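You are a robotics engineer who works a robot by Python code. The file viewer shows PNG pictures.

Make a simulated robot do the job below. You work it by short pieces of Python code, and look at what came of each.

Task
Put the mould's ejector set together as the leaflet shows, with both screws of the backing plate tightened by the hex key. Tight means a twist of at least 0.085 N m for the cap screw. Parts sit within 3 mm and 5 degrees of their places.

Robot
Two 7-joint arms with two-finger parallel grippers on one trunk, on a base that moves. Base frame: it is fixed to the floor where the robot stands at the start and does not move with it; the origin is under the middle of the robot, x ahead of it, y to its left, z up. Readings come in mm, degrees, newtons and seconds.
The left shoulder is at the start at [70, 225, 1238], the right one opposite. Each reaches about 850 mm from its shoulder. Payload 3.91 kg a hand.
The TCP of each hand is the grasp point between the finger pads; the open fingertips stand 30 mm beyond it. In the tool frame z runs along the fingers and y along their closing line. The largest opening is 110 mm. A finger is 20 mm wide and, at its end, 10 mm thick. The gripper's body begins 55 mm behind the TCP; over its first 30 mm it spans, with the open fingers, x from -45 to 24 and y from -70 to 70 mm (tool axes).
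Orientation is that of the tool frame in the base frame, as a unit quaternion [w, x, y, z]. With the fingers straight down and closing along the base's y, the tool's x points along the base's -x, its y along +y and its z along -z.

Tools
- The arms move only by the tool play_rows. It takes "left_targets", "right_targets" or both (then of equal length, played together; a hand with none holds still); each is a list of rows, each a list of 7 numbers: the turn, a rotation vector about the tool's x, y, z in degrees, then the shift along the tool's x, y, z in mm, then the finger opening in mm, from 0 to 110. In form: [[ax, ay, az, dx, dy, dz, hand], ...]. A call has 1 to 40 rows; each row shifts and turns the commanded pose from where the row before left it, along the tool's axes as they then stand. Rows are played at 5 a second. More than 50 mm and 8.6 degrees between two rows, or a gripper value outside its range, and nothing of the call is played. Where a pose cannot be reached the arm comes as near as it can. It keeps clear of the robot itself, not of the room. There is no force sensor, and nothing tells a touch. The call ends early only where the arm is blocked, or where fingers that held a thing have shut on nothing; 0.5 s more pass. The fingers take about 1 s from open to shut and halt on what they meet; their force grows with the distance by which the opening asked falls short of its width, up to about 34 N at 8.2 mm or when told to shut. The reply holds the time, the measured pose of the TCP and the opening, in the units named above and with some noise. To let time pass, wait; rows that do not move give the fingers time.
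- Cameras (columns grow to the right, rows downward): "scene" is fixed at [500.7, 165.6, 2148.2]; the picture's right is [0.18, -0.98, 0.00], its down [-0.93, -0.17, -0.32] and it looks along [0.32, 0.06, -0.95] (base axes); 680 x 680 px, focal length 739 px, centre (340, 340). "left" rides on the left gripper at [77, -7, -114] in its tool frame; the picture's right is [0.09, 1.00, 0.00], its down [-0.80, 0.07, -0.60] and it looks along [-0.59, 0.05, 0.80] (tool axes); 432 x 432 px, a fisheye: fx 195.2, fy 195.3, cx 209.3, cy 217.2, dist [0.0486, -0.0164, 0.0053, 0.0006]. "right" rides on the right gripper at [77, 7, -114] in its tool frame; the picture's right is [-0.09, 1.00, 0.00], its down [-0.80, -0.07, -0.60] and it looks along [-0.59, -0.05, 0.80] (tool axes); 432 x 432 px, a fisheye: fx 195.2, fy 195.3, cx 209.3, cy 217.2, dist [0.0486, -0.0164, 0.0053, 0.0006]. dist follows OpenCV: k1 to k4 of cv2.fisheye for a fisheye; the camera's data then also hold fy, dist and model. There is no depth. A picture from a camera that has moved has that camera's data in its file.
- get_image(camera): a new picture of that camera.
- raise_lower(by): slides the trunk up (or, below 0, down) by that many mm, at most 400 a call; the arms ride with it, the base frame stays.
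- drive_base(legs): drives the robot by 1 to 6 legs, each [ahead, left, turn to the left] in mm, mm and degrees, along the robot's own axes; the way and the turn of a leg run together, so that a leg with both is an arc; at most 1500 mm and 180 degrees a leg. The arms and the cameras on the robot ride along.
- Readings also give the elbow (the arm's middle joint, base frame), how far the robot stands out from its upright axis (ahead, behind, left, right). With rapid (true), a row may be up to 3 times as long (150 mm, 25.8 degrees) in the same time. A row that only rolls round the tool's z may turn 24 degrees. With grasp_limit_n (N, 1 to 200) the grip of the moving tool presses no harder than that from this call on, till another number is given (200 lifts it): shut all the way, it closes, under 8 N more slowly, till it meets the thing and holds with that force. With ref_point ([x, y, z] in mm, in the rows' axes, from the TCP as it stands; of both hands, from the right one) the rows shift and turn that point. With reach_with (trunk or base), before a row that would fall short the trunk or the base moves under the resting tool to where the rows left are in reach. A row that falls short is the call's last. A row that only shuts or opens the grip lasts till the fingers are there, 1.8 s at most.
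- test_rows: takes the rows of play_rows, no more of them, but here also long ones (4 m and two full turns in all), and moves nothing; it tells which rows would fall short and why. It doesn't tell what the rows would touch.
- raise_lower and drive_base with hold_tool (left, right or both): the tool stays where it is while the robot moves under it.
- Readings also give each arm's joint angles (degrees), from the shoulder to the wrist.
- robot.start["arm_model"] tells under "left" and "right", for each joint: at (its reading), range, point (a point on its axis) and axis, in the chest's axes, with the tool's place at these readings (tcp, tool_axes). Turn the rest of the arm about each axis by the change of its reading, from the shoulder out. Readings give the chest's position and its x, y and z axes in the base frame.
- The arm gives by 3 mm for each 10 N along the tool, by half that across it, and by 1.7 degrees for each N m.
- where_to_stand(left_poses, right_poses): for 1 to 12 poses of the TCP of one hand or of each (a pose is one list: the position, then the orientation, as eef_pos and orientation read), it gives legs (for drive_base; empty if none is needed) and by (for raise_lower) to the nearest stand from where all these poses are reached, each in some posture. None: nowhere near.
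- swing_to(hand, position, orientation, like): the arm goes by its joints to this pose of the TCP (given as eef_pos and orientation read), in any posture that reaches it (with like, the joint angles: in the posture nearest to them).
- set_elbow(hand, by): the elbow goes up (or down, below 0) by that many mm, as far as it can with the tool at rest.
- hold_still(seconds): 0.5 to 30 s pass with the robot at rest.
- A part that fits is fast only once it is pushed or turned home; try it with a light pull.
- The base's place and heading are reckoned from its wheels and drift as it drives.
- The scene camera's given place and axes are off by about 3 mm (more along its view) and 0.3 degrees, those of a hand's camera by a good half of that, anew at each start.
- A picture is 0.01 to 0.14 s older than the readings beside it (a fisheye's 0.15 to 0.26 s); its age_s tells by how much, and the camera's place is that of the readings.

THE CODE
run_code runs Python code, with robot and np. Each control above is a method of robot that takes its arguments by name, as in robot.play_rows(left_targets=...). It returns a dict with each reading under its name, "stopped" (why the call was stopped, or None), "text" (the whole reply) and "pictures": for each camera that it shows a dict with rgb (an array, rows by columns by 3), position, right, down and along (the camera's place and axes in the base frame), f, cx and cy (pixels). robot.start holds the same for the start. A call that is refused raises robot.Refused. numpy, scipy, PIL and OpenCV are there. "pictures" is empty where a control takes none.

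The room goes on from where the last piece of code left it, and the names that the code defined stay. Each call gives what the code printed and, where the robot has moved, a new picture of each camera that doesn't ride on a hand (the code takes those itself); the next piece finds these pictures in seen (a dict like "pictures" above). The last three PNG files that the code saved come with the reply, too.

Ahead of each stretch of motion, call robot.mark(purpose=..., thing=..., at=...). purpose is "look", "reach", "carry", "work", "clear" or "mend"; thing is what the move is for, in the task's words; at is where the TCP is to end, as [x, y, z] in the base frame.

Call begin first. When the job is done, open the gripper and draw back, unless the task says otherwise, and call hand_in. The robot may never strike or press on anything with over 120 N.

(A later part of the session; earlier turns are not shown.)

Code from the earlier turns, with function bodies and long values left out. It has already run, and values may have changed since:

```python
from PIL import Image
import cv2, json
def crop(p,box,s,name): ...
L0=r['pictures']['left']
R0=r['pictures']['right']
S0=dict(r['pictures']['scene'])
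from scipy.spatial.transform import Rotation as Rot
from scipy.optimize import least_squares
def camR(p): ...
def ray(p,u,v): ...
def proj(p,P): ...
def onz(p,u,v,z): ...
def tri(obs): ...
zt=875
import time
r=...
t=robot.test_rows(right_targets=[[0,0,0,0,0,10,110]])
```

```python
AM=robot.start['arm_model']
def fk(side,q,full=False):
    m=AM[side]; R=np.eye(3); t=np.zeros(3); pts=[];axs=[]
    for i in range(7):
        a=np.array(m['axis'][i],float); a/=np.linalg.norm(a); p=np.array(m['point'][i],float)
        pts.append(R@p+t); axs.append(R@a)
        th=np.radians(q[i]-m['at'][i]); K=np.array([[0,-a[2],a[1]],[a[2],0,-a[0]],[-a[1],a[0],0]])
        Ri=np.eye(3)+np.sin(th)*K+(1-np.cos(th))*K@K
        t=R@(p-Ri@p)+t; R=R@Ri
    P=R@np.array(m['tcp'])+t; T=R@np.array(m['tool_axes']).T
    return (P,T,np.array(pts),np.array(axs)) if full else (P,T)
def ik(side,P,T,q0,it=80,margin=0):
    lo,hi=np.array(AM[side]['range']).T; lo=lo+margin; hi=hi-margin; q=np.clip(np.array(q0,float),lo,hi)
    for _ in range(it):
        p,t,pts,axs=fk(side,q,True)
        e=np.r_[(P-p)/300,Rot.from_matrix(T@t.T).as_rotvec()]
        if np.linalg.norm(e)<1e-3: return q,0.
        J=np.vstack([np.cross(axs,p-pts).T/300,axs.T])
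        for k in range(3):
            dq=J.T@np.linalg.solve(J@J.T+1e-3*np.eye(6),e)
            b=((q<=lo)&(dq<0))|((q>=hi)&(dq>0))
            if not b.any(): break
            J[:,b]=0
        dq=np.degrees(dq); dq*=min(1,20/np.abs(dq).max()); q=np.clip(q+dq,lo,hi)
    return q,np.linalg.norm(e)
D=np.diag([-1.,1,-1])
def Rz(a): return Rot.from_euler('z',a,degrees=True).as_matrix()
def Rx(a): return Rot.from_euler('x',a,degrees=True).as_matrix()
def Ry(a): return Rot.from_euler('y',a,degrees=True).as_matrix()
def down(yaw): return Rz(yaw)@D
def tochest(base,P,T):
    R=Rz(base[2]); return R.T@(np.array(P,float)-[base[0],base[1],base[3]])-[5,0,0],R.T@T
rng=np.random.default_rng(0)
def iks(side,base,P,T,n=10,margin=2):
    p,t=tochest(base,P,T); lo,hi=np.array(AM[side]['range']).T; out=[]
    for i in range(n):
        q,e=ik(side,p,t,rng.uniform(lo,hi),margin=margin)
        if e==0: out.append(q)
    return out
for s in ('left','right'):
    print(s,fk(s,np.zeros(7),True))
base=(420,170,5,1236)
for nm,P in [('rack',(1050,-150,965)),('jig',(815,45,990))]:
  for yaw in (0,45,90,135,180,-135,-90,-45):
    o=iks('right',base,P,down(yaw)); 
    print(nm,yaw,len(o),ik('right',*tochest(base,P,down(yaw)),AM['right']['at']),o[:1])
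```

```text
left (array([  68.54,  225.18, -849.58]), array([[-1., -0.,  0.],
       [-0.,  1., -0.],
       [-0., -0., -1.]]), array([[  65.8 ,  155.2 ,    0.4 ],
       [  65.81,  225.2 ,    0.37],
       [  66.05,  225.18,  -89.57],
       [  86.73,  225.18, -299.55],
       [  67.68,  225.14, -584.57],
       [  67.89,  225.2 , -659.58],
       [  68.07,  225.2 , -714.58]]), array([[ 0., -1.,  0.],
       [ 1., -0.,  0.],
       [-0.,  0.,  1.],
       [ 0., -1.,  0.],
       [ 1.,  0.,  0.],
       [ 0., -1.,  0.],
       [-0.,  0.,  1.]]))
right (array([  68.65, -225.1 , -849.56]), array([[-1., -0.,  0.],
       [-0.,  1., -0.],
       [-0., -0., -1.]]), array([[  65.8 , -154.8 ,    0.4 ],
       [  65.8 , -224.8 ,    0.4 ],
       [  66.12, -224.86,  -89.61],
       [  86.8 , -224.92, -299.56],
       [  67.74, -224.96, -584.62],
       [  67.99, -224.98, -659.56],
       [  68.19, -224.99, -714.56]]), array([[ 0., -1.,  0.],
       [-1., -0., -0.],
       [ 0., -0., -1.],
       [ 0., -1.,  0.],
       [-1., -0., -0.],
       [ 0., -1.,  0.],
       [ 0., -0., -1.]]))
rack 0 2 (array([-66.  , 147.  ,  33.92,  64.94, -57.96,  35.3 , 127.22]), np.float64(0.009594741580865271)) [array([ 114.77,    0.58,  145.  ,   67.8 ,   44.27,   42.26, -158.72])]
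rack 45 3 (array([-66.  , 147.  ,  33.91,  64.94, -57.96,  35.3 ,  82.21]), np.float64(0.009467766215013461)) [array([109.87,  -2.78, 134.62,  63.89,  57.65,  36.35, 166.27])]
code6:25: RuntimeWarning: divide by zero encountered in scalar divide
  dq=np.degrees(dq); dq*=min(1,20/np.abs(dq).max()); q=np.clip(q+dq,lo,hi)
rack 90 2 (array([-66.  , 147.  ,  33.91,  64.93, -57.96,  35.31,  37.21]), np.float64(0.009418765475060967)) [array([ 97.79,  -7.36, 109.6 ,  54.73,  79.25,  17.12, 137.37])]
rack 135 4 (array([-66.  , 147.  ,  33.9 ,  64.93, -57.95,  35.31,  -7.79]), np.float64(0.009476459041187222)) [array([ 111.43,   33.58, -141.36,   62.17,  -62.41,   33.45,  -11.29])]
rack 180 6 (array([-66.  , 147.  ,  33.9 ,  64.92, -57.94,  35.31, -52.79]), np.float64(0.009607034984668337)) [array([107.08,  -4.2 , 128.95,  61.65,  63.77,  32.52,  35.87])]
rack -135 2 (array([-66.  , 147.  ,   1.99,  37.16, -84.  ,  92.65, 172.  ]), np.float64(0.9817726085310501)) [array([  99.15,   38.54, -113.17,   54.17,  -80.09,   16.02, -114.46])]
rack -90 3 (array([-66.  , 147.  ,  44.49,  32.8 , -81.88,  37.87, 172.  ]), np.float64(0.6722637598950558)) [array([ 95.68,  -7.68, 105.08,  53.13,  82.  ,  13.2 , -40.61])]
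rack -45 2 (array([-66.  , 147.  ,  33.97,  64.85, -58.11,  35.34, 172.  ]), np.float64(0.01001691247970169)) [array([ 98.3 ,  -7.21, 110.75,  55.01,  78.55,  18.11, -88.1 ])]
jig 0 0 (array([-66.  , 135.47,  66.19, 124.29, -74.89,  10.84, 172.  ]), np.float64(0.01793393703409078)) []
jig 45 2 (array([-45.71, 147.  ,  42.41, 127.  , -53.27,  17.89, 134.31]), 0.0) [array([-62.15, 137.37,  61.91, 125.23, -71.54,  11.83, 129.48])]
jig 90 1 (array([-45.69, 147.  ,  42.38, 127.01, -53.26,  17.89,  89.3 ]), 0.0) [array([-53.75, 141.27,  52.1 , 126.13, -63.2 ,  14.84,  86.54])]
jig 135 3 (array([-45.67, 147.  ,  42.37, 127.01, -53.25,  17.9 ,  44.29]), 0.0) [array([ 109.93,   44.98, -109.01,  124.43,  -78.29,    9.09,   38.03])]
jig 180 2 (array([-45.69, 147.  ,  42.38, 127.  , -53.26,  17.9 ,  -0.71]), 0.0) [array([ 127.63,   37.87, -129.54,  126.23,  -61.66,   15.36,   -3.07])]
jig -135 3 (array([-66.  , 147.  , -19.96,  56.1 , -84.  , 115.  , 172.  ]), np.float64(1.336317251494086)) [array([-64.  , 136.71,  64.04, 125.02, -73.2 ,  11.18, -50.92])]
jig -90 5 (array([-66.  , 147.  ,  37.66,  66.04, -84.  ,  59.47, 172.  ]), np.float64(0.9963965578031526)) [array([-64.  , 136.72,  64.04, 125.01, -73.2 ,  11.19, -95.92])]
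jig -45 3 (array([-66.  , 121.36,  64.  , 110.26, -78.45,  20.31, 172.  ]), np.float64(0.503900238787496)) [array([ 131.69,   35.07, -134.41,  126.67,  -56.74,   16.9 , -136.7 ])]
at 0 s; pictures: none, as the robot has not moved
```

```python
from scipy.optimize import minimize
def best(side,base,P,T,q0,ign7=True):
    p,t=tochest(base,P,T); lo,hi=np.array(AM[side]['range']).T
    def res(q):
        a,b=fk(side,q); 
        e=np.r_[(a-p)/3,np.degrees(Rot.from_matrix(t@b.T).as_rotvec())]
        m=np.minimum(q-lo,hi-q)[:6 if ign7 else 7]
        return np.r_[e*10,np.exp(-m/15)]
    s=least_squares(res,np.array(q0,float),max_nfev=60)
    q=s.x; m=np.minimum(q-lo,hi-q)[:6].min()
    return q.round(0),round(m),round(np.linalg.norm(s.fun[:6])/10,2)
natR=[30,30,0,70,-30,-80,0]; natL=[30,30,0,70,-30,-80,0]
t0=time.time()
for base in [(480,230,-5,1400),(480,230,-5,1236),(480,230,-5,1150)]:
  print(base)
  for nm,s,P,yaw in [('rack','right',(1065,-150,965),45),('jig','right',(800,100,990),45),('jig','right',(790,-15,1070),45),('plate','left',(1108,666,925),8),('jigL','left',(815,45,990),-85),('key','left',(950,200,910),28)]:
    print('  ',nm,best(s,base,P,down(yaw),natR),best(s,base,P,down(yaw),AM[s]['at']))
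print(time.time()-t0)
```

```text
(480, 230, -5, 1400)
   rack (array([ 41.,  12.,   9.,  45., -47., -86., -18.]), 29, np.float64(0.0)) (array([-86., 164.,  16.,  52., -22.,  40., 100.]), -20, np.float64(0.01))
   jig (array([ -14.,    9.,  -27.,  121.,    7., -105.,  -28.]), 10, np.float64(0.0)) (array([-31.,  14., 158., 228.,  -0.,  83., 155.]), -84, np.float64(33.23))
   jig (array([ -17.,    3.,   -3.,  135.,    4., -118.,  -50.]), -3, np.float64(0.0)) (array([-55., 135.,  32., 133., -51.,  -2., 115.]), 11, np.float64(0.0))
   plate (array([ 43.,  20.,  18.,  31.,  -6., -78.,  -8.]), 29, np.float64(0.0)) (array([  70.,   25., -148.,   13.,  -37.,   51.,  128.]), -1, np.float64(0.0))
   jigL (array([  13.,  -14.,  -57.,   83.,   18., -103.,  -39.]), 9, np.float64(0.0)) (array([  81.,  -18., -110.,   72.,  -71.,   -3.,  101.]), 5, np.float64(0.0))
   key (array([ 16.,  -6., -21.,  73., -39., -90.,  94.]), 17, np.float64(0.0)) (array([  76.,    5., -116.,   68.,  -60.,   -3.,  189.]), 24, np.float64(0.0))
(480, 230, -5, 1236)
   rack (array([  42.,    7.,    7.,   71.,    1., -114.,  -61.]), 1, np.float64(0.0)) (array([-69., 153.,  37.,  61., -59.,  37.,  76.]), -6, np.float64(0.0))
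   jig (array([   0.,    0.,  -26.,  135.,    1., -136.,  -25.]), -21, np.float64(0.01)) (array([-59., 148.,  63., 133., -66.,  13., 138.]), -1, np.float64(0.0))
   jig (array([  12.,   -0.,   -2.,  142.,    0., -153.,  -48.]), -38, np.float64(0.12)) (array([-24., 130.,  40., 139., -67.,  29., 117.]), 5, np.float64(0.0))
   plate (array([  42.,   19.,   21.,   60.,   -4., -105.,  -11.]), 10, np.float64(0.0)) (array([  97.,   39., -130.,   39.,  -70.,   30.,  107.]), 14, np.float64(0.0))
   jigL (array([  22.,  -22.,  -53.,   95.,    9., -126.,  -32.]), -11, np.float64(0.0)) (array([ 115.,  -17., -108.,   88.,  -65.,   25.,  117.]), 6, np.float64(0.0))
   key (array([  19.,   -7.,  -30.,   96.,    8., -116.,   57.]), -1, np.float64(0.0)) (array([ 105.,    7., -122.,   90.,  -60.,   15.,  205.]), 24, np.float64(0.0))
(480, 230, -5, 1150)
   rack (array([  49.,    8.,    7.,   73.,    0., -123.,  -61.]), -8, np.float64(0.0)) (array([-63., 153.,  42.,  58., -74.,  38.,  66.]), -6, np.float64(0.0))
   jig (array([  15.,   -7.,  -25.,  136.,    0., -153.,  -25.]), -38, np.float64(0.1)) (array([-47., 145.,  70., 133., -70.,  29., 137.]), 2, np.float64(0.0))
   jig (array([  32.,   -1.,   -1.,  138.,    0., -170.,  -48.]), -55, np.float64(0.83)) (array([ -8., 134.,  39., 135., -69.,  47., 113.]), 9, np.float64(0.0))
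   plate (array([  48.,   20.,   19.,   64.,   -3., -115.,  -12.]), 0, np.float64(0.01)) (array([ 109.,   38., -137.,   42.,  -77.,   36.,  104.]), 7, np.float64(0.0))
   jigL (array([  29.,  -29.,  -49.,   96.,    7., -136.,  -30.]), -21, np.float64(0.01)) (array([ 131.,  -15., -107.,   90.,  -60.,   40.,  120.]), 8, np.float64(0.0))
   key (array([  25.,  -12.,  -27.,  100.,    3., -128.,   59.]), -13, np.float64(0.0)) (array([ 119.,    8., -123.,   95.,  -59.,   27.,  209.]), 24, np.float64(0.0))
1.678802490234375
at 0 s; pictures: none, as the robot has not moved
```

```python
outq=[60,35,-80,75,-55,-20,60]
def horiz(yaw): return Rz(yaw)@Ry(-90)@D
print(horiz(0))
for base in [(470,220,-5,1350),(450,260,-5,1350),(440,240,-15,1350),(480,200,-10,1380)]:
  print(base)
  for nm,s,P,T in [('rack','right',(1065,-150,965),down(45)),('jig','right',(800,100,990),down(45)),('jig','right',(790,-15,1070),down(45)),('plate','left',(1108,666,915),down(8)),('jigL','left',(815,45,990),down(-85)),('key','left',(950,200,910),down(28)),('key2','left',(950,200,910),down(-152)),
     ('hoL','left',(850,120,1080),horiz(-60)),('hoL2','left',(850,120,1080),horiz(-60)@Rz(180)),('hoR','right',(860,100,1150),down(30))]:
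    print('  ',nm,best(s,base,P,T,outq))
```

```text
[[-0.  0.  1.]
 [ 0.  1.  0.]
 [-1.  0. -0.]]
(470, 220, -5, 1350)
   rack (array([  81.,   25., -102.,   34.,  -74.,    8.,   51.]), 10, np.float64(0.0))
   jig (array([ 101.,   26., -123.,  122.,  -61.,   -5.,  132.]), 22, np.float64(0.0))
   jig (array([ 120.,   53., -128.,  134.,  -69.,    4.,  116.]), 10, np.float64(0.0))
   plate (array([  74.,   26., -148.,   14.,  -43.,   53.,  123.]), -1, np.float64(0.0))
   jigL (array([  93.,  -16., -111.,   80.,  -68.,    6.,  107.]), 7, np.float64(0.0))
   key (array([  85.,    7., -119.,   76.,  -60.,    3.,  193.]), 24, np.float64(0.0))
   key2 (array([  85.,    7., -119.,   76.,  -60.,    3.,   13.]), 24, np.float64(0.0))
   hoL (array([ 10.,  41., -66., 120.,  13.,  -2.,  26.]), 24, np.float64(0.0))
   hoL2 (array([  99.,  -23., -154.,  113.,  -84., -116.,   59.]), -7, np.float64(0.0))
   hoR (array([ 131.,   25., -123.,  119.,  -60.,   26.,  146.]), 24, np.float64(0.0))
(450, 260, -5, 1350)
   rack (array([  83.,   15., -139.,   20.,  -60.,   43.,   60.]), 8, np.float64(0.0))
   jig (array([ 101.,   34., -123.,  120.,  -62.,   -5.,  122.]), 22, np.float64(0.0))
   jig (array([ 121.,   59., -129.,  129.,  -71.,    4.,  105.]), 13, np.float64(0.0))
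   plate (array([  74.,   21., -153.,   12.,  -38.,   56.,  133.]), -6, np.float64(0.01))
   jigL (array([  88.,  -23., -108.,   64.,  -73.,    6.,   98.]), 0, np.float64(0.0))
   key (array([  83.,   -2., -118.,   63.,  -62.,    6.,  191.]), 21, np.float64(0.0))
   key2 (array([  83.,   -2., -118.,   63.,  -62.,    7.,   11.]), 21, np.float64(0.0))
   hoL (array([ 30.,  36., -85., 113.,  25.,  -6.,  34.]), 31, np.float64(0.0))
   hoL2 (array([  99.,  -32., -156.,  105.,  -92., -109.,   72.]), -9, np.float64(0.01))
   hoR (array([ 130.,   30., -125.,  117.,  -63.,   25.,  137.]), 21, np.float64(0.0))
(440, 240, -15, 1350)
   rack (array([  77.,   -1., -178.,    7.,   -6.,   69.,  116.]), -31, np.float64(0.56))
   jig (array([ 101.,   15., -122.,  109.,  -59.,    2.,  121.]), 25, np.float64(0.0))
   jig (array([ 117.,   38., -125.,  120.,  -64.,   10.,  108.]), 20, np.float64(0.0))
   plate (array([  74.,   37., -139.,   17.,  -49.,   47.,  118.]), 8, np.float64(0.0))
   jigL (array([  97.,   -8., -117.,   83.,  -63.,   10.,  112.]), 15, np.float64(0.0))
   key (array([  86.,   17., -119.,   77.,  -59.,    2.,  195.]), 25, np.float64(0.0))
   key2 (array([  86.,   17., -119.,   77.,  -59.,    3.,   15.]), 25, np.float64(0.0))
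   hoL (array([ 32.,  50., -90., 120.,  37.,  -6.,  37.]), 24, np.float64(0.0))
   hoL2 (array([  98.,  -13., -155.,  114.,  -83., -116.,   57.]), -8, np.float64(0.0))
   hoR (array([ 127.,   12., -122.,  104.,  -59.,   30.,  135.]), 25, np.float64(0.0))
(480, 200, -10, 1380)
   rack (array([  80.,   12., -116.,   27.,  -68.,   19.,   57.]), 16, np.float64(0.01))
   jig (array([  96.,   15., -122.,  115.,  -60.,   -7.,  131.]), 24, np.float64(0.0))
   jig (array([ 112.,   42., -125.,  130.,  -65.,    0.,  119.]), 14, np.float64(0.0))
   plate (array([  70.,   35., -140.,   16.,  -43.,   47.,  119.]), 7, np.float64(0.0))
   jigL (array([  91.,   -8., -116.,   89.,  -64.,    2.,  113.]), 15, np.float64(0.0))
   key (array([  81.,   18., -118.,   82.,  -58.,   -4.,  193.]), 26, np.float64(0.0))
   key2 (array([  81.,   18., -118.,   82.,  -58.,   -4.,   13.]), 26, np.float64(0.0))
   hoL (array([ 25.,  51., -91., 119.,  36.,   2.,  32.]), 25, np.float64(0.0))
   hoL2 (array([  91.,  -14., -157.,  115.,  -79., -123.,   49.]), -10, np.float64(0.0))
   hoR (array([ 125.,   15., -120.,  115.,  -58.,   23.,  147.]), 26, np.float64(0.0))
at 0 s; pictures: none, as the robot has not moved
```

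```python
for base in [(450,130,0,1236),(450,130,0,1320)]:
  print(base)
  for nm,s,P,T in [('rack','right',(1065,-150,965),down(100)),('rack','right',(1045,-37,965),down(100)),('jig','right',(800,100,990),down(100)),('jig','right',(790,-15,1070),down(100)),('jigL','left',(815,45,990),down(95)),('key','left',(950,200,910),down(28)),
     ('hoL','left',(850,120,1080),horiz(-60)),('hoR','right',(860,100,1150),down(30))]:
    print('  ',nm,best(s,base,P,T,[110,30,-120,90,-65,20,60]))
  print(best('left',(490,290,0,base[3]),(1108,666,915),down(8),[110,30,-120,90,-65,20,60]))
def quat(T):
    q=Rot.from_matrix(T).as_quat(); return [float(q[3]),float(q[0]),float(q[1]),float(q[2])]
def qmat(q): return Rot.from_quat([q[1],q[2],q[3],q[0]]).as_matrix()
print(robot.where_to_stand(right_poses=[[1065,-150,965]+quat(down(100)),[1045,-37,965]+quat(down(100)),[800,100,990]+quat(down(100))],left_poses=[[815,45,990]+quat(down(95)),[950,200,910]+quat(down(28))])['text'])
print(robot.where_to_stand(right_poses=[[1065,-150,965]+quat(down(100)),[1045,-37,965]+quat(down(100)),[800,100,990]+quat(down(100))],left_poses=[[815,45,990]+quat(down(95)),[950,200,910]+quat(down(28)),[1108,666,915]+quat(down(8))])['text'])
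```

```text
(450, 130, 0, 1236)
   rack (array([ 106.,   27., -129.,   61.,  -69.,   28.,   24.]), 15, np.float64(0.0))
   rack (array([ 108.,   18., -128.,   69.,  -66.,   27.,   41.]), 18, np.float64(0.0))
   jig (array([ 124.,   15., -119.,  122.,  -57.,   18.,   94.]), 22, np.float64(0.0))
   jig (array([ 141.,   40., -123.,  135.,  -66.,   29.,   80.]), 9, np.float64(0.0))
   jigL (array([ 120.,   -5., -114.,  101.,  -58.,   24.,  -68.]), 18, np.float64(0.0))
   key (array([ 105.,   15., -123.,   89.,  -61.,   15.,  191.]), 23, np.float64(0.0))
   hoL (array([  66.,   63., -106.,  135.,   25.,   -6.,   56.]), 9, np.float64(0.0))
   hoR (array([ 145.,   14., -119.,  108.,  -60.,   47.,  152.]), 24, np.float64(0.0))
(array([  97.,   31., -128.,   47.,  -68.,   27.,  117.]), 16, np.float64(0.0))
(450, 130, 0, 1320)
   rack (array([  94.,   26., -125.,   54.,  -65.,   22.,   22.]), 19, np.float64(0.0))
   rack (array([  96.,   18., -124.,   63.,  -63.,   19.,   38.]), 21, np.float64(0.0))
   jig (array([ 108.,   13., -121.,  117.,  -58.,    4.,   90.]), 26, np.float64(0.0))
   jig (array([ 125.,   39., -124.,  134.,  -64.,   12.,   79.]), 10, np.float64(0.0))
   jigL (array([ 104.,   -7., -116.,   96.,  -62.,   11.,  -73.]), 16, np.float64(0.0))
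   key (array([  91.,   14., -121.,   80.,  -60.,    6.,  185.]), 24, np.float64(0.0))
   hoL (array([ 46.,  58., -98., 125.,  27.,   3.,  46.]), 19, np.float64(0.0))
   hoR (array([ 134.,   14., -120.,  111.,  -58.,   33.,  155.]), 26, np.float64(0.0))
(array([  84.,   26., -124.,   34.,  -63.,   26.,  114.]), 21, np.float64(0.0))
legs: [[450.0, 0.0, 0.0], [0.0, 0.0, 15.0]]
by: 0.0
legs: [[600.0, 225.0, 0.0], [0.0, 0.0, -15.0]]
by: 100.0
at 0 s; pictures: scene
```

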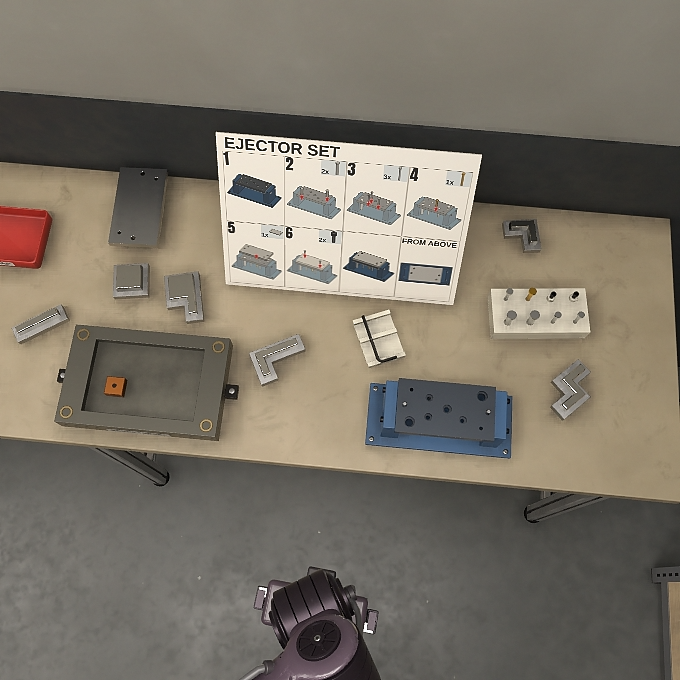

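```python
robot.mark(purpose='reach',thing='first return pin in the rack',at=[830,-100,1262])
r=robot.drive_base(legs=[[450,130,0]]); print(r['text']); last=r
PICS={}
def shot(cam,name=None,n=4):
    ims=[]
    for i in range(n):
        p=robot.get_image(camera=cam)['pictures'][cam]; ims.append(p['rgb'].astype(np.float32))
    p=dict(p); 
    ims=[a for a in ims if np.abs(cv2.GaussianBlur(a-ims[-1],(0,0),1.5)).max()<25]
    p['flt']=np.mean(ims,axis=0); p['rgb']=p['flt'].round().astype(np.uint8); p['cam']=cam; p['n']=len(ims)
    if cam!='scene':
        p['eef']=np.array(last[cam+'_eef_pos']); p['q']=np.array(last[cam+'_orientation']); p['w']=last[cam+'_grip_width']; p['j']=np.array(last[cam+'_joint angles'])
    if name: PICS[name]=p
    return p
R1=shot('right','R1');L1=shot('left','L1')
print(R1['position'],L1['position'])
crop(L1,(0,0,432,432),2.5,'a.png');crop(R1,(0,0,432,432),2.5,'b.png')
```

```text
clock: 3.9
left_eef_pos: [921.9, 313.6, 1189.1]
left_orientation: [-0.002, 0.006, 1.0, 0.0]
left_grip_width: 109.8
left_joint angles: [143.9, 31.5, -124.9, 97.3, -83.8, 43.2, 144.0]
left_elbow: [678.9, 494.4, 1445.2]
right_eef_pos: [821.6, -105.7, 1260.3]
right_orientation: [-0.001, 0.005, 1.0, 0.001]
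right_grip_width: 110.0
right_joint angles: [-6.1, 146.5, 38.9, 112.0, -82.2, 60.1, 140.7]
right_elbow: [548.1, -251.9, 1490.2]
trunk travel left (down, up): [-733.0, 207.0]
robot x, y, heading: [443.5, 129.0, -0.6]
stands out: [530.0, 265.0, 447.0, 458.0]
chest position: [447.2, 127.6, 1237.9]
chest axes: [[0.9999, -0.0105, -0.0042], [0.0105, 0.9999, 0.0], [0.0042, 0.0, 1.0]]
[ 744.1  -98.3 1375.7] [ 844.3  307.3 1304.5]
at 4 s; pictures: scene, a.png, b.png
```

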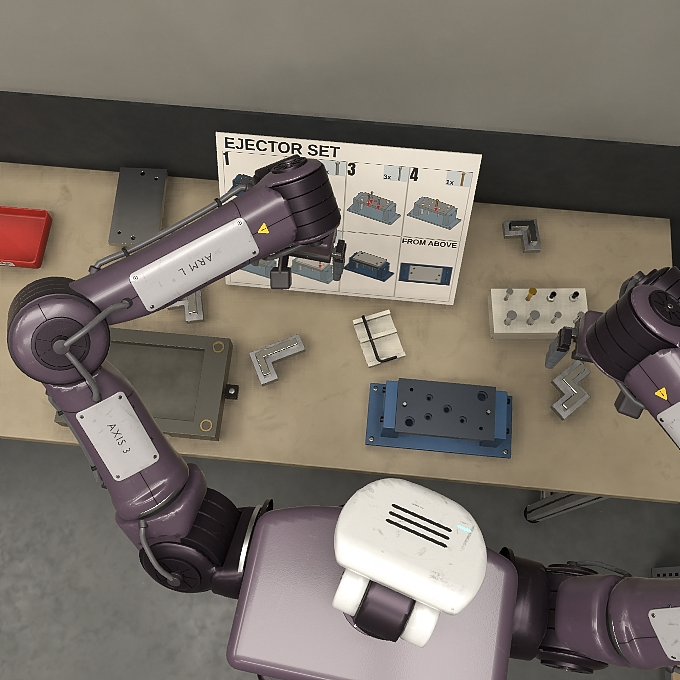

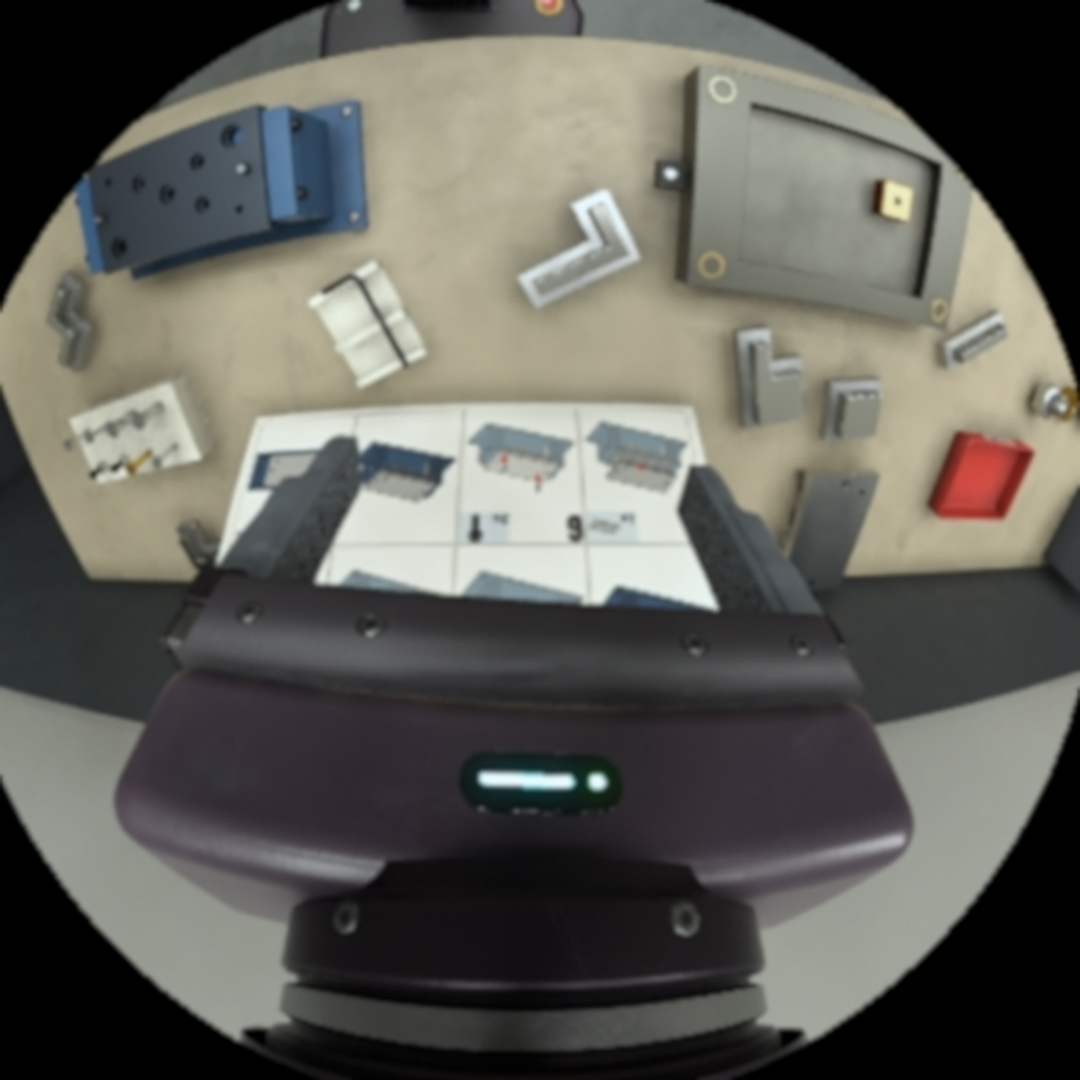

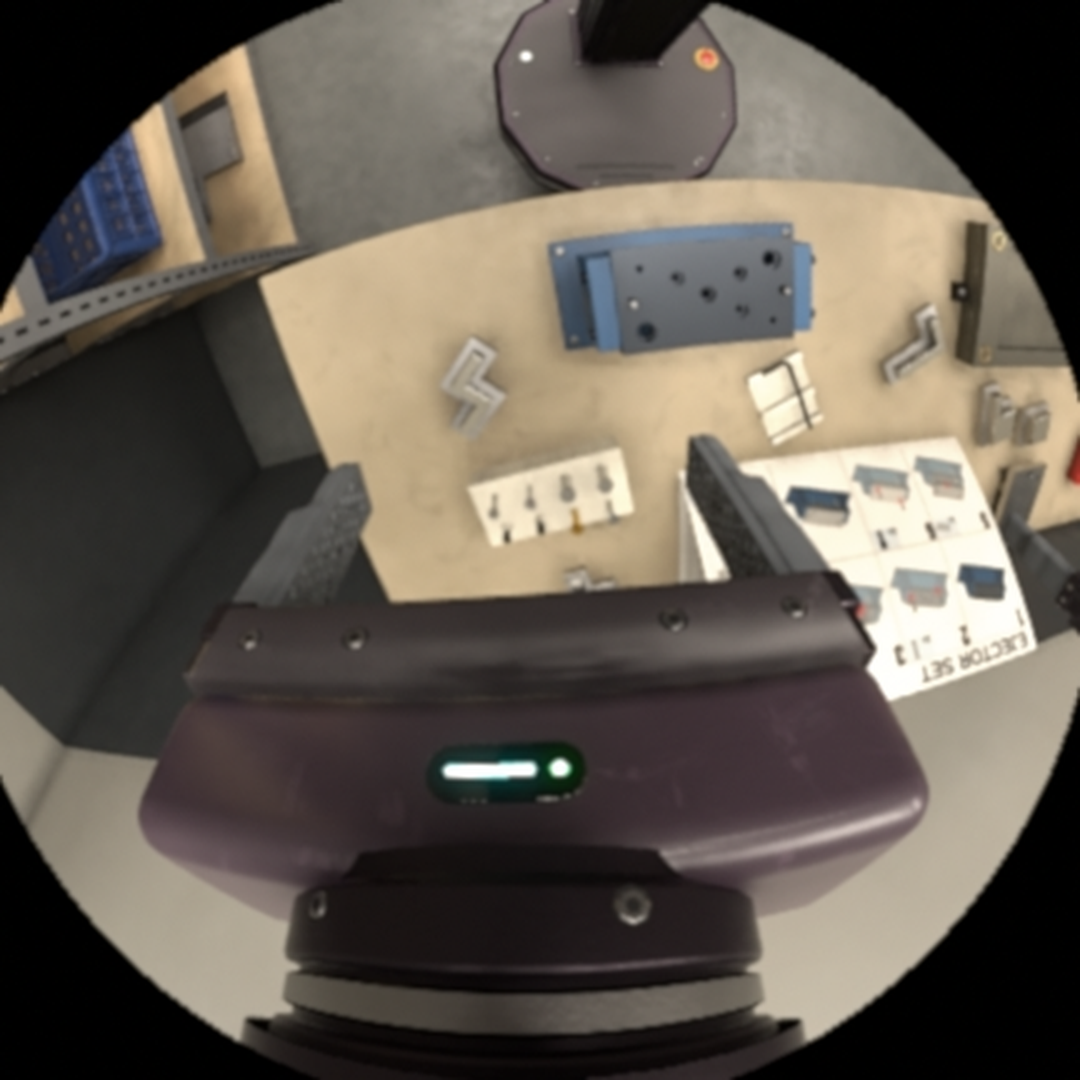

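```python
sb=lambda x,y:(S0,340+x/5,270+y/5)
sc=lambda x,y:(S0,480+x/12,275+y/12)
l=lambda x,y:(L1,x/2.5,y/2.5)
rr=lambda x,y:(R1,x/2.5,y/2.5)
O={'sA':[sb(358,597),l(239,209),rr(773,320)],'sB':[sb(705,792),l(108,183),rr(639,268)],
'B1':[sb(350,757),l(232,136),rr(772,259)],'B2':[sb(713,629),l(119,246),rr(647,331)],
'C':[sb(538,694),l(167,193),rr(709,294)],'dA':[sb(323,667),l(242,169),rr(787,290)],'dB':[sb(743,707),l(99,219),rr(634,304)],
'rackBL':[sb(770,313),l(170,381),rr(619,449)],'rackBR':[sb(1252,310),l(70,419),rr(469,487)],'rackTL':[sb(755,95),l(202,458),rr(635,511)],
'P1':[sc(383,481),l(131,417),rr(605,486)],'brass':[sc(635,194),l(131,467),rr(577,529)],
'keyend':[sb(116,228),l(410,367),rr(815,426)],'keytip':[sb(284,435),l(324,291),rr(763,372)],
'baseBL':[sb(157,845),l(347,111),rr(787,231)],'ring':[(S0,206,425),l(722,89),rr(999,240)],
'plBL':[(S0,90+222/12,155+1055/12),l(877,473)],'plBR':[(S0,90+805/12,155+1080/12),l(812,471)]}
for k,o in O.items(): print(k,*tri(o), tri(o[1:])[0] if len(o)>2 else '')
CAMT={'right':np.array([77,7,-114.]),'left':np.array([77,-7,-114.])}
def nomR(side):
    a=np.array([0,0,-10.])-CAMT[side]; a/=np.linalg.norm(a); r=np.cross(a,[0,0,1.]); r/=np.linalg.norm(r); d=np.cross(a,r); return np.array([r,d,a]).T
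print(nomR('right').T.round(4).tolist())
def tcp_from_cam(p,side):
    T=camR(p)@nomR(side).T; return p['position']-T@CAMT[side],T
def ypr(T): return Rot.from_matrix(T@D.T).as_euler('ZYX',degrees=True)
for p,s,rd in [(R0,'right',robot.start),(L0,'left',robot.start),(R1,'right',last),(L1,'left',last)]:
    P,T=tcp_from_cam(p,s); a,b=fk(s,rd[s+'_joint angles']); C=np.array(rd['chest axes']).T
    print(s,P,ypr(T),'|',rd[s+'_eef_pos'],ypr(qmat(rd[s+'_orientation'])),'|',C@a+rd['chest position'],ypr(C@b))
```

```text
sA [827.31 110.21 969.44] [-1.99  2.58 -1.37  1.92 -0.29  1.43] [824.28 111.86 967.21]
sB [784.18 -10.47 969.09] [-1.78  2.34 -1.23  1.47 -0.4   1.76] [781.23  -9.1  966.64]
B1 [773.91 105.33 969.65] [-2.48  2.45 -1.87  1.84 -0.37  1.46] [770.78 107.46 966.94]
B2 [837.55  -5.62 968.92] [-2.29  2.9  -1.3   2.21 -0.83  1.86] [833.91  -3.3  966.85]
C [805.62  48.13 969.9 ] [-2.38  2.57 -1.6   2.07 -0.64  1.43] [802.5   50.4  967.65]
dA [799.77 118.09 977.05] [-1.98  2.67 -1.43  1.66 -0.16  1.8 ] [796.65 119.47 974.42]
dB [812.15 -17.49 976.02] [-2.16  2.51 -1.3   2.01 -0.74  1.5 ] [809.1  -15.4  973.95]
rackBL [973.72 -21.33 910.84] [-1.26  2.37 -0.34  2.48 -0.77  1.16] [968.79 -19.13 910.87]
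rackBR [1008.49 -189.94  906.74] [-1.49  2.06  0.22  2.03 -1.68  1.83] [1000.99 -183.61  910.41]
rackTL [1057.19   -5.32  908.76] [-1.81  2.06 -0.34  1.9  -1.93  1.78] [1050.05   -0.37  911.5 ]
P1 [993.3  -42.09 954.15] [-0.93  3.19  0.25  3.12 -0.53  1.49] [986.92 -40.64 954.49]
brass [1051.13  -74.46  942.68] [-1.4   2.3   0.18  2.38 -1.58  1.52] [1043.68  -70.1   945.24]
keyend [967.33 215.58 896.73] [-2.86  2.44 -2.03  1.64 -1.45  2.35] [962.78 220.06 895.26]
keytip [901.59 141.86 894.24] [-2.13  2.78 -1.52  2.1  -0.62  2.01] [897.29 144.49 891.33]
baseBL [750.14 161.14 892.48] [-2.08  2.02 -2.06  1.44  0.1   1.63] [746.18 163.46 887.22]
ring [716.65 435.41 929.12] [-0.53  1.43 -1.11  0.43  1.13  1.98] [711.59 440.93 918.96]
plBL [1017.93  698.18  912.74] [-0.39  1.8  -0.59  2.61] 
plBR [1026.03  606.66  919.37] [-0.69  2.49 -0.9   3.4 ] 
[[-0.0905, 0.9959, 0.0], [-0.7992, -0.0727, -0.5966], [-0.5942, -0.054, 0.8025]]
right [ 378.23 -229.57 1262.4 ] [0.16 0.15 0.01] | [379.5, -230.6, 1262.4] [0.   0.11 0.  ] | [ 374.89 -230.48 1262.21] [ 0.04 -0.15 -0.  ]
left [ 475.55  190.56 1191.58] [-0.11  0.23 -0.1 ] | [473.8, 189.4, 1189.9] [0.   0.23 0.11] | [ 471.8   189.52 1190.64] [ 0.12 -0.14  0.01]
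right [ 820.17 -105.86 1261.11] [-0.52  0.43  0.06] | [821.6, -105.7, 1260.3] [-0.57  0.12  0.11] | [ 816.14 -106.46 1262.46] [-0.59  0.05 -0.03]
left [ 920.55  313.43 1189.95] [-0.73  0.42  0.05] | [921.9, 313.6, 1189.1] [-0.69  0.23 -0.  ] | [ 917.2   312.72 1191.19] [-0.53  0.04 -0.03]
at 4 s; pictures: none, as the robot has not moved
```

```python
BASE=(443.5,129,-0.6,1237)
q1=best('right',BASE,(940,-50,1110),down(101),[120,25,-125,85,-65,35,50])[0]; print(q1)
q0=np.array(last['right_joint angles'])
for s in np.linspace(0,1,9):
    P,T,pts,_=fk('right',q0+(q1-q0)*s,True); print(P+[448,128,1237],T[:,2],pts[3]+[448,128,1237])
```

```text
[ 137.   28. -132.   99.  -69.   38.   51.]
[ 819.29 -102.18 1263.12] [ 0. -0. -1.] [ 555.75 -251.83 1491.61]
[ 818.56 -199.05 1276.19] [ 0.16  0.23 -0.96] [ 490.1  -316.77 1441.04]
[ 819.   -249.06 1243.17] [ 0.26  0.47 -0.84] [ 464.14 -364.97 1364.02]
[ 840.9  -236.83 1192.87] [ 0.25  0.67 -0.7 ] [ 485.68 -391.96 1287.47]
[ 873.04 -171.23 1154.36] [ 0.13  0.79 -0.6 ] [ 545.75 -395.79 1238.13]
[ 892.98  -83.09 1132.09] [-0.05  0.79 -0.61] [ 622.1  -377.27 1232.78]
[ 896.84  -13.7  1112.34] [-0.18  0.65 -0.74] [ 687.73 -339.52 1272.88]
[ 905.72    1.89 1093.36] [-0.17  0.37 -0.91] [ 720.22 -287.   1345.27]
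[ 937.99  -49.82 1105.69] [-0.01 -0.01 -1.  ] [ 708.34 -224.55 1427.83]
at 4 s; pictures: none, as the robot has not moved
```

```python
robot.mark(purpose='reach',thing='first large pin in the rack',at=[940,-50,1110])
r=robot.swing_to(hand='right',position=[940,-50,1110],orientation=quat(down(101)),like=[float(x) for x in q1]); print(r['text']); last=r
R2=shot('right','R2'); P,T=tcp_from_cam(R2,'right'); print(P,ypr(T),R2['n'])
L2=shot('left','L2'); P,T=tcp_from_cam(L2,'left'); print(P,ypr(T))
crop(R2,(0,0,432,432),2.5,'b.png');crop(L2,(0,0,432,432),2.5,'a.png')
```

```text
clock: 10.4
left_eef_pos: [921.3, 313.1, 1190.4]
left_orientation: [-0.001, 0.006, 1.0, 0.0]
left_grip_width: 109.8
left_joint angles: [144.1, 31.6, -124.8, 97.5, -83.9, 43.2, 144.1]
left_elbow: [679.2, 492.1, 1444.1]
right_eef_pos: [939.6, -49.9, 1110.3]
right_orientation: [-0.001, 0.771, -0.637, -0.001]
right_grip_width: 110.0
right_joint angles: [136.6, 29.1, -129.3, 99.1, -70.7, 37.0, 50.9]
right_elbow: [703.5, -228.9, 1426.5]
trunk travel left (down, up): [-733.0, 207.0]
robot x, y, heading: [443.6, 129.0, -0.6]
stands out: [570.0, 265.0, 447.0, 436.0]
chest position: [447.0, 129.3, 1237.7]
chest axes: [[0.9999, -0.0105, -0.0041], [0.0105, 0.9999, 0.0], [0.0041, 0.0, 1.0]]
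[ 940.14  -48.76 1110.73] [100.94  -0.09  -0.06] 4
[ 920.67  315.17 1191.19] [-0.59  0.15 -0.07]
at 10 s; pictures: scene, b.png, a.png
```

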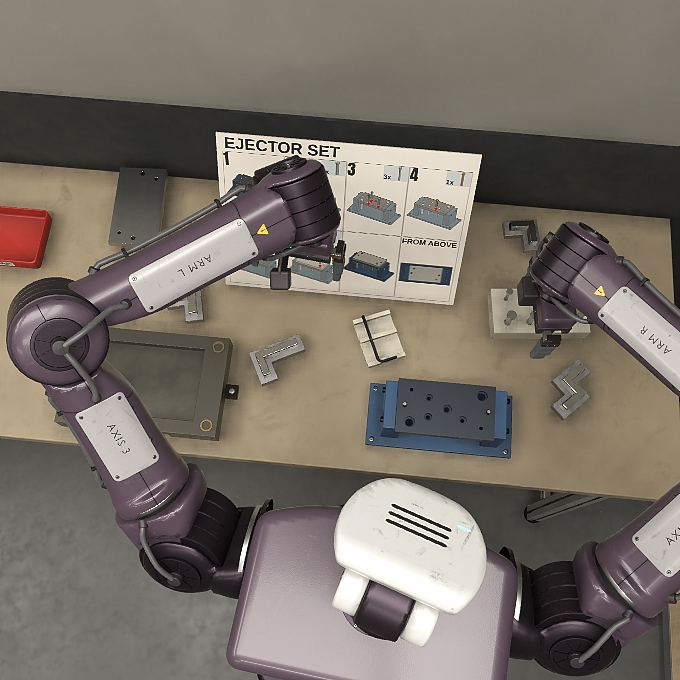

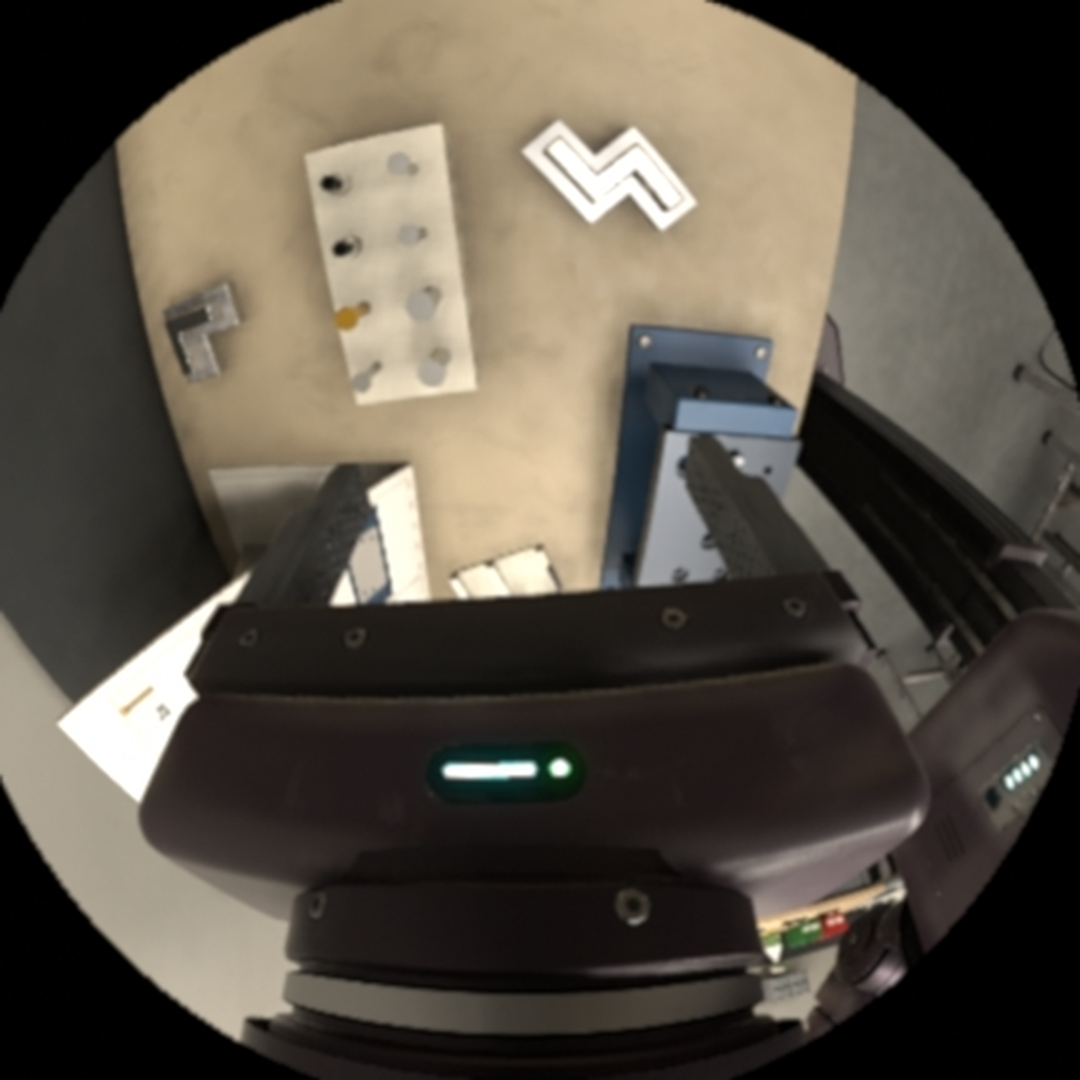

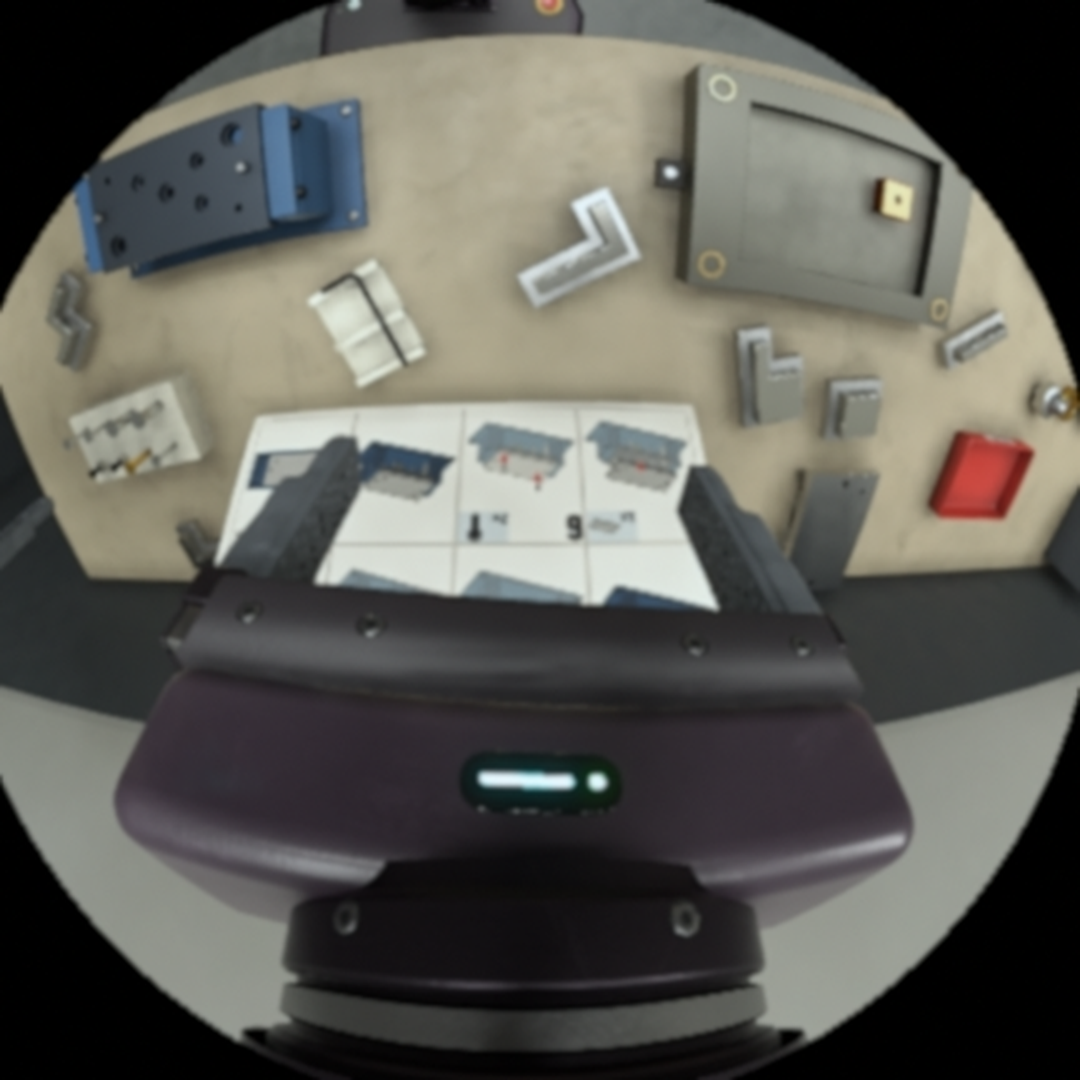

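```python
from scipy.ndimage import map_coordinates
def samp(p,uv,order=3):
    im=p.get('flt'); im=p['rgb'].astype(np.float32) if im is None else im
    sh=uv.shape[:-1]; m=uv.reshape(-1,2)-0.5
    return np.stack([map_coordinates(im[...,c],[m[:,1],m[:,0]],order=order,mode='nearest') for c in range(3)],-1).reshape(sh+(3,))
def ortho(p,c,half,s=8,ex=(0,-1,0),ey=(-1,0,0),grid=10,gain=1.,gamma=1.):
    hx,hy=(half,half) if np.isscalar(half) else half
    a=(np.arange(int(2*hx*s))+.5)/s-hx; b=(np.arange(int(2*hy*s))+.5)/s-hy
    A,B=np.meshgrid(a,b); P=np.array(c,float)+A[...,None]*np.array(ex)+B[...,None]*np.array(ey)
    uv=proj(p,P).astype(np.float32)-0.5; src=p.get('flt'); src=p['rgb'].astype(np.float32) if src is None else src.astype(np.float32)
    im=cv2.remap(src,uv[...,0],uv[...,1],cv2.INTER_CUBIC)
    im=(np.clip(im*gain/255,0,1)**gamma*255).astype(np.uint8)
    if grid:
        for gx in np.arange(-(hx//grid)*grid,hx,grid):
            for gy in np.arange(-(hy//grid)*grid,hy,grid):
                cv2.drawMarker(im,(int((gx+hx)*s),int((gy+hy)*s)),(255,0,0) if gx==0 and gy==0 else (0,255,0),cv2.MARKER_CROSS,7,1)
    return im
def save(ims,name):
    if isinstance(ims,list):
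        h=max(i.shape[0] for i in ims); ims=np.hstack([np.pad(i,((0,h-i.shape[0]),(0,4),(0,0))) for i in ims])
    Image.fromarray(ims).save(name)
def zoom(p,c,half,s,curves=(),gain=1.,gamma=1.):
    hx,hy=(half,half) if np.isscalar(half) else half
    x0,y0=int(round(c[0]-hx)),int(round(c[1]-hy))
    a=(np.arange(int(2*hx*s))+.5)/s+x0-.5; b=(np.arange(int(2*hy*s))+.5)/s+y0-.5; A,B=np.meshgrid(a,b)
    src=p.get('flt'); src=p['rgb'].astype(np.float32) if src is None else src.astype(np.float32)
    im=cv2.remap(src,A.astype(np.float32),B.astype(np.float32),cv2.INTER_CUBIC)
    im=np.ascontiguousarray((np.clip(im*gain/255,0,1)**gamma*255).astype(np.uint8))
    cols=[(255,0,0),(0,255,0),(0,200,255),(255,0,255),(255,255,0)]
    for i,C in enumerate(curves):
        for u in (proj(p,np.atleast_2d(C))-[x0,y0])*s:
            if np.isfinite(u).all() and abs(u).max()<1e4: cv2.circle(im,(int(u[0]),int(u[1])),1,cols[i%5],-1)
    return im
def circ(c,r,n=24):
    t=np.linspace(0,2*np.pi,n,endpoint=False); return np.array(c,float)+r*np.stack([np.cos(t),np.sin(t),0*t],-1)
save([ortho(p,(1020,-95,954),(90,60),4) for p in (R1,R2)],'a.png')
save([ortho(p,(1020,-95,954),(90,60),4) for p in (L2,S0)],'b.png')
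save(zoom(R2,(156,106),(45,62),10),'c.png')
```

```text
at 10 s; pictures: a.png, b.png, c.png
```

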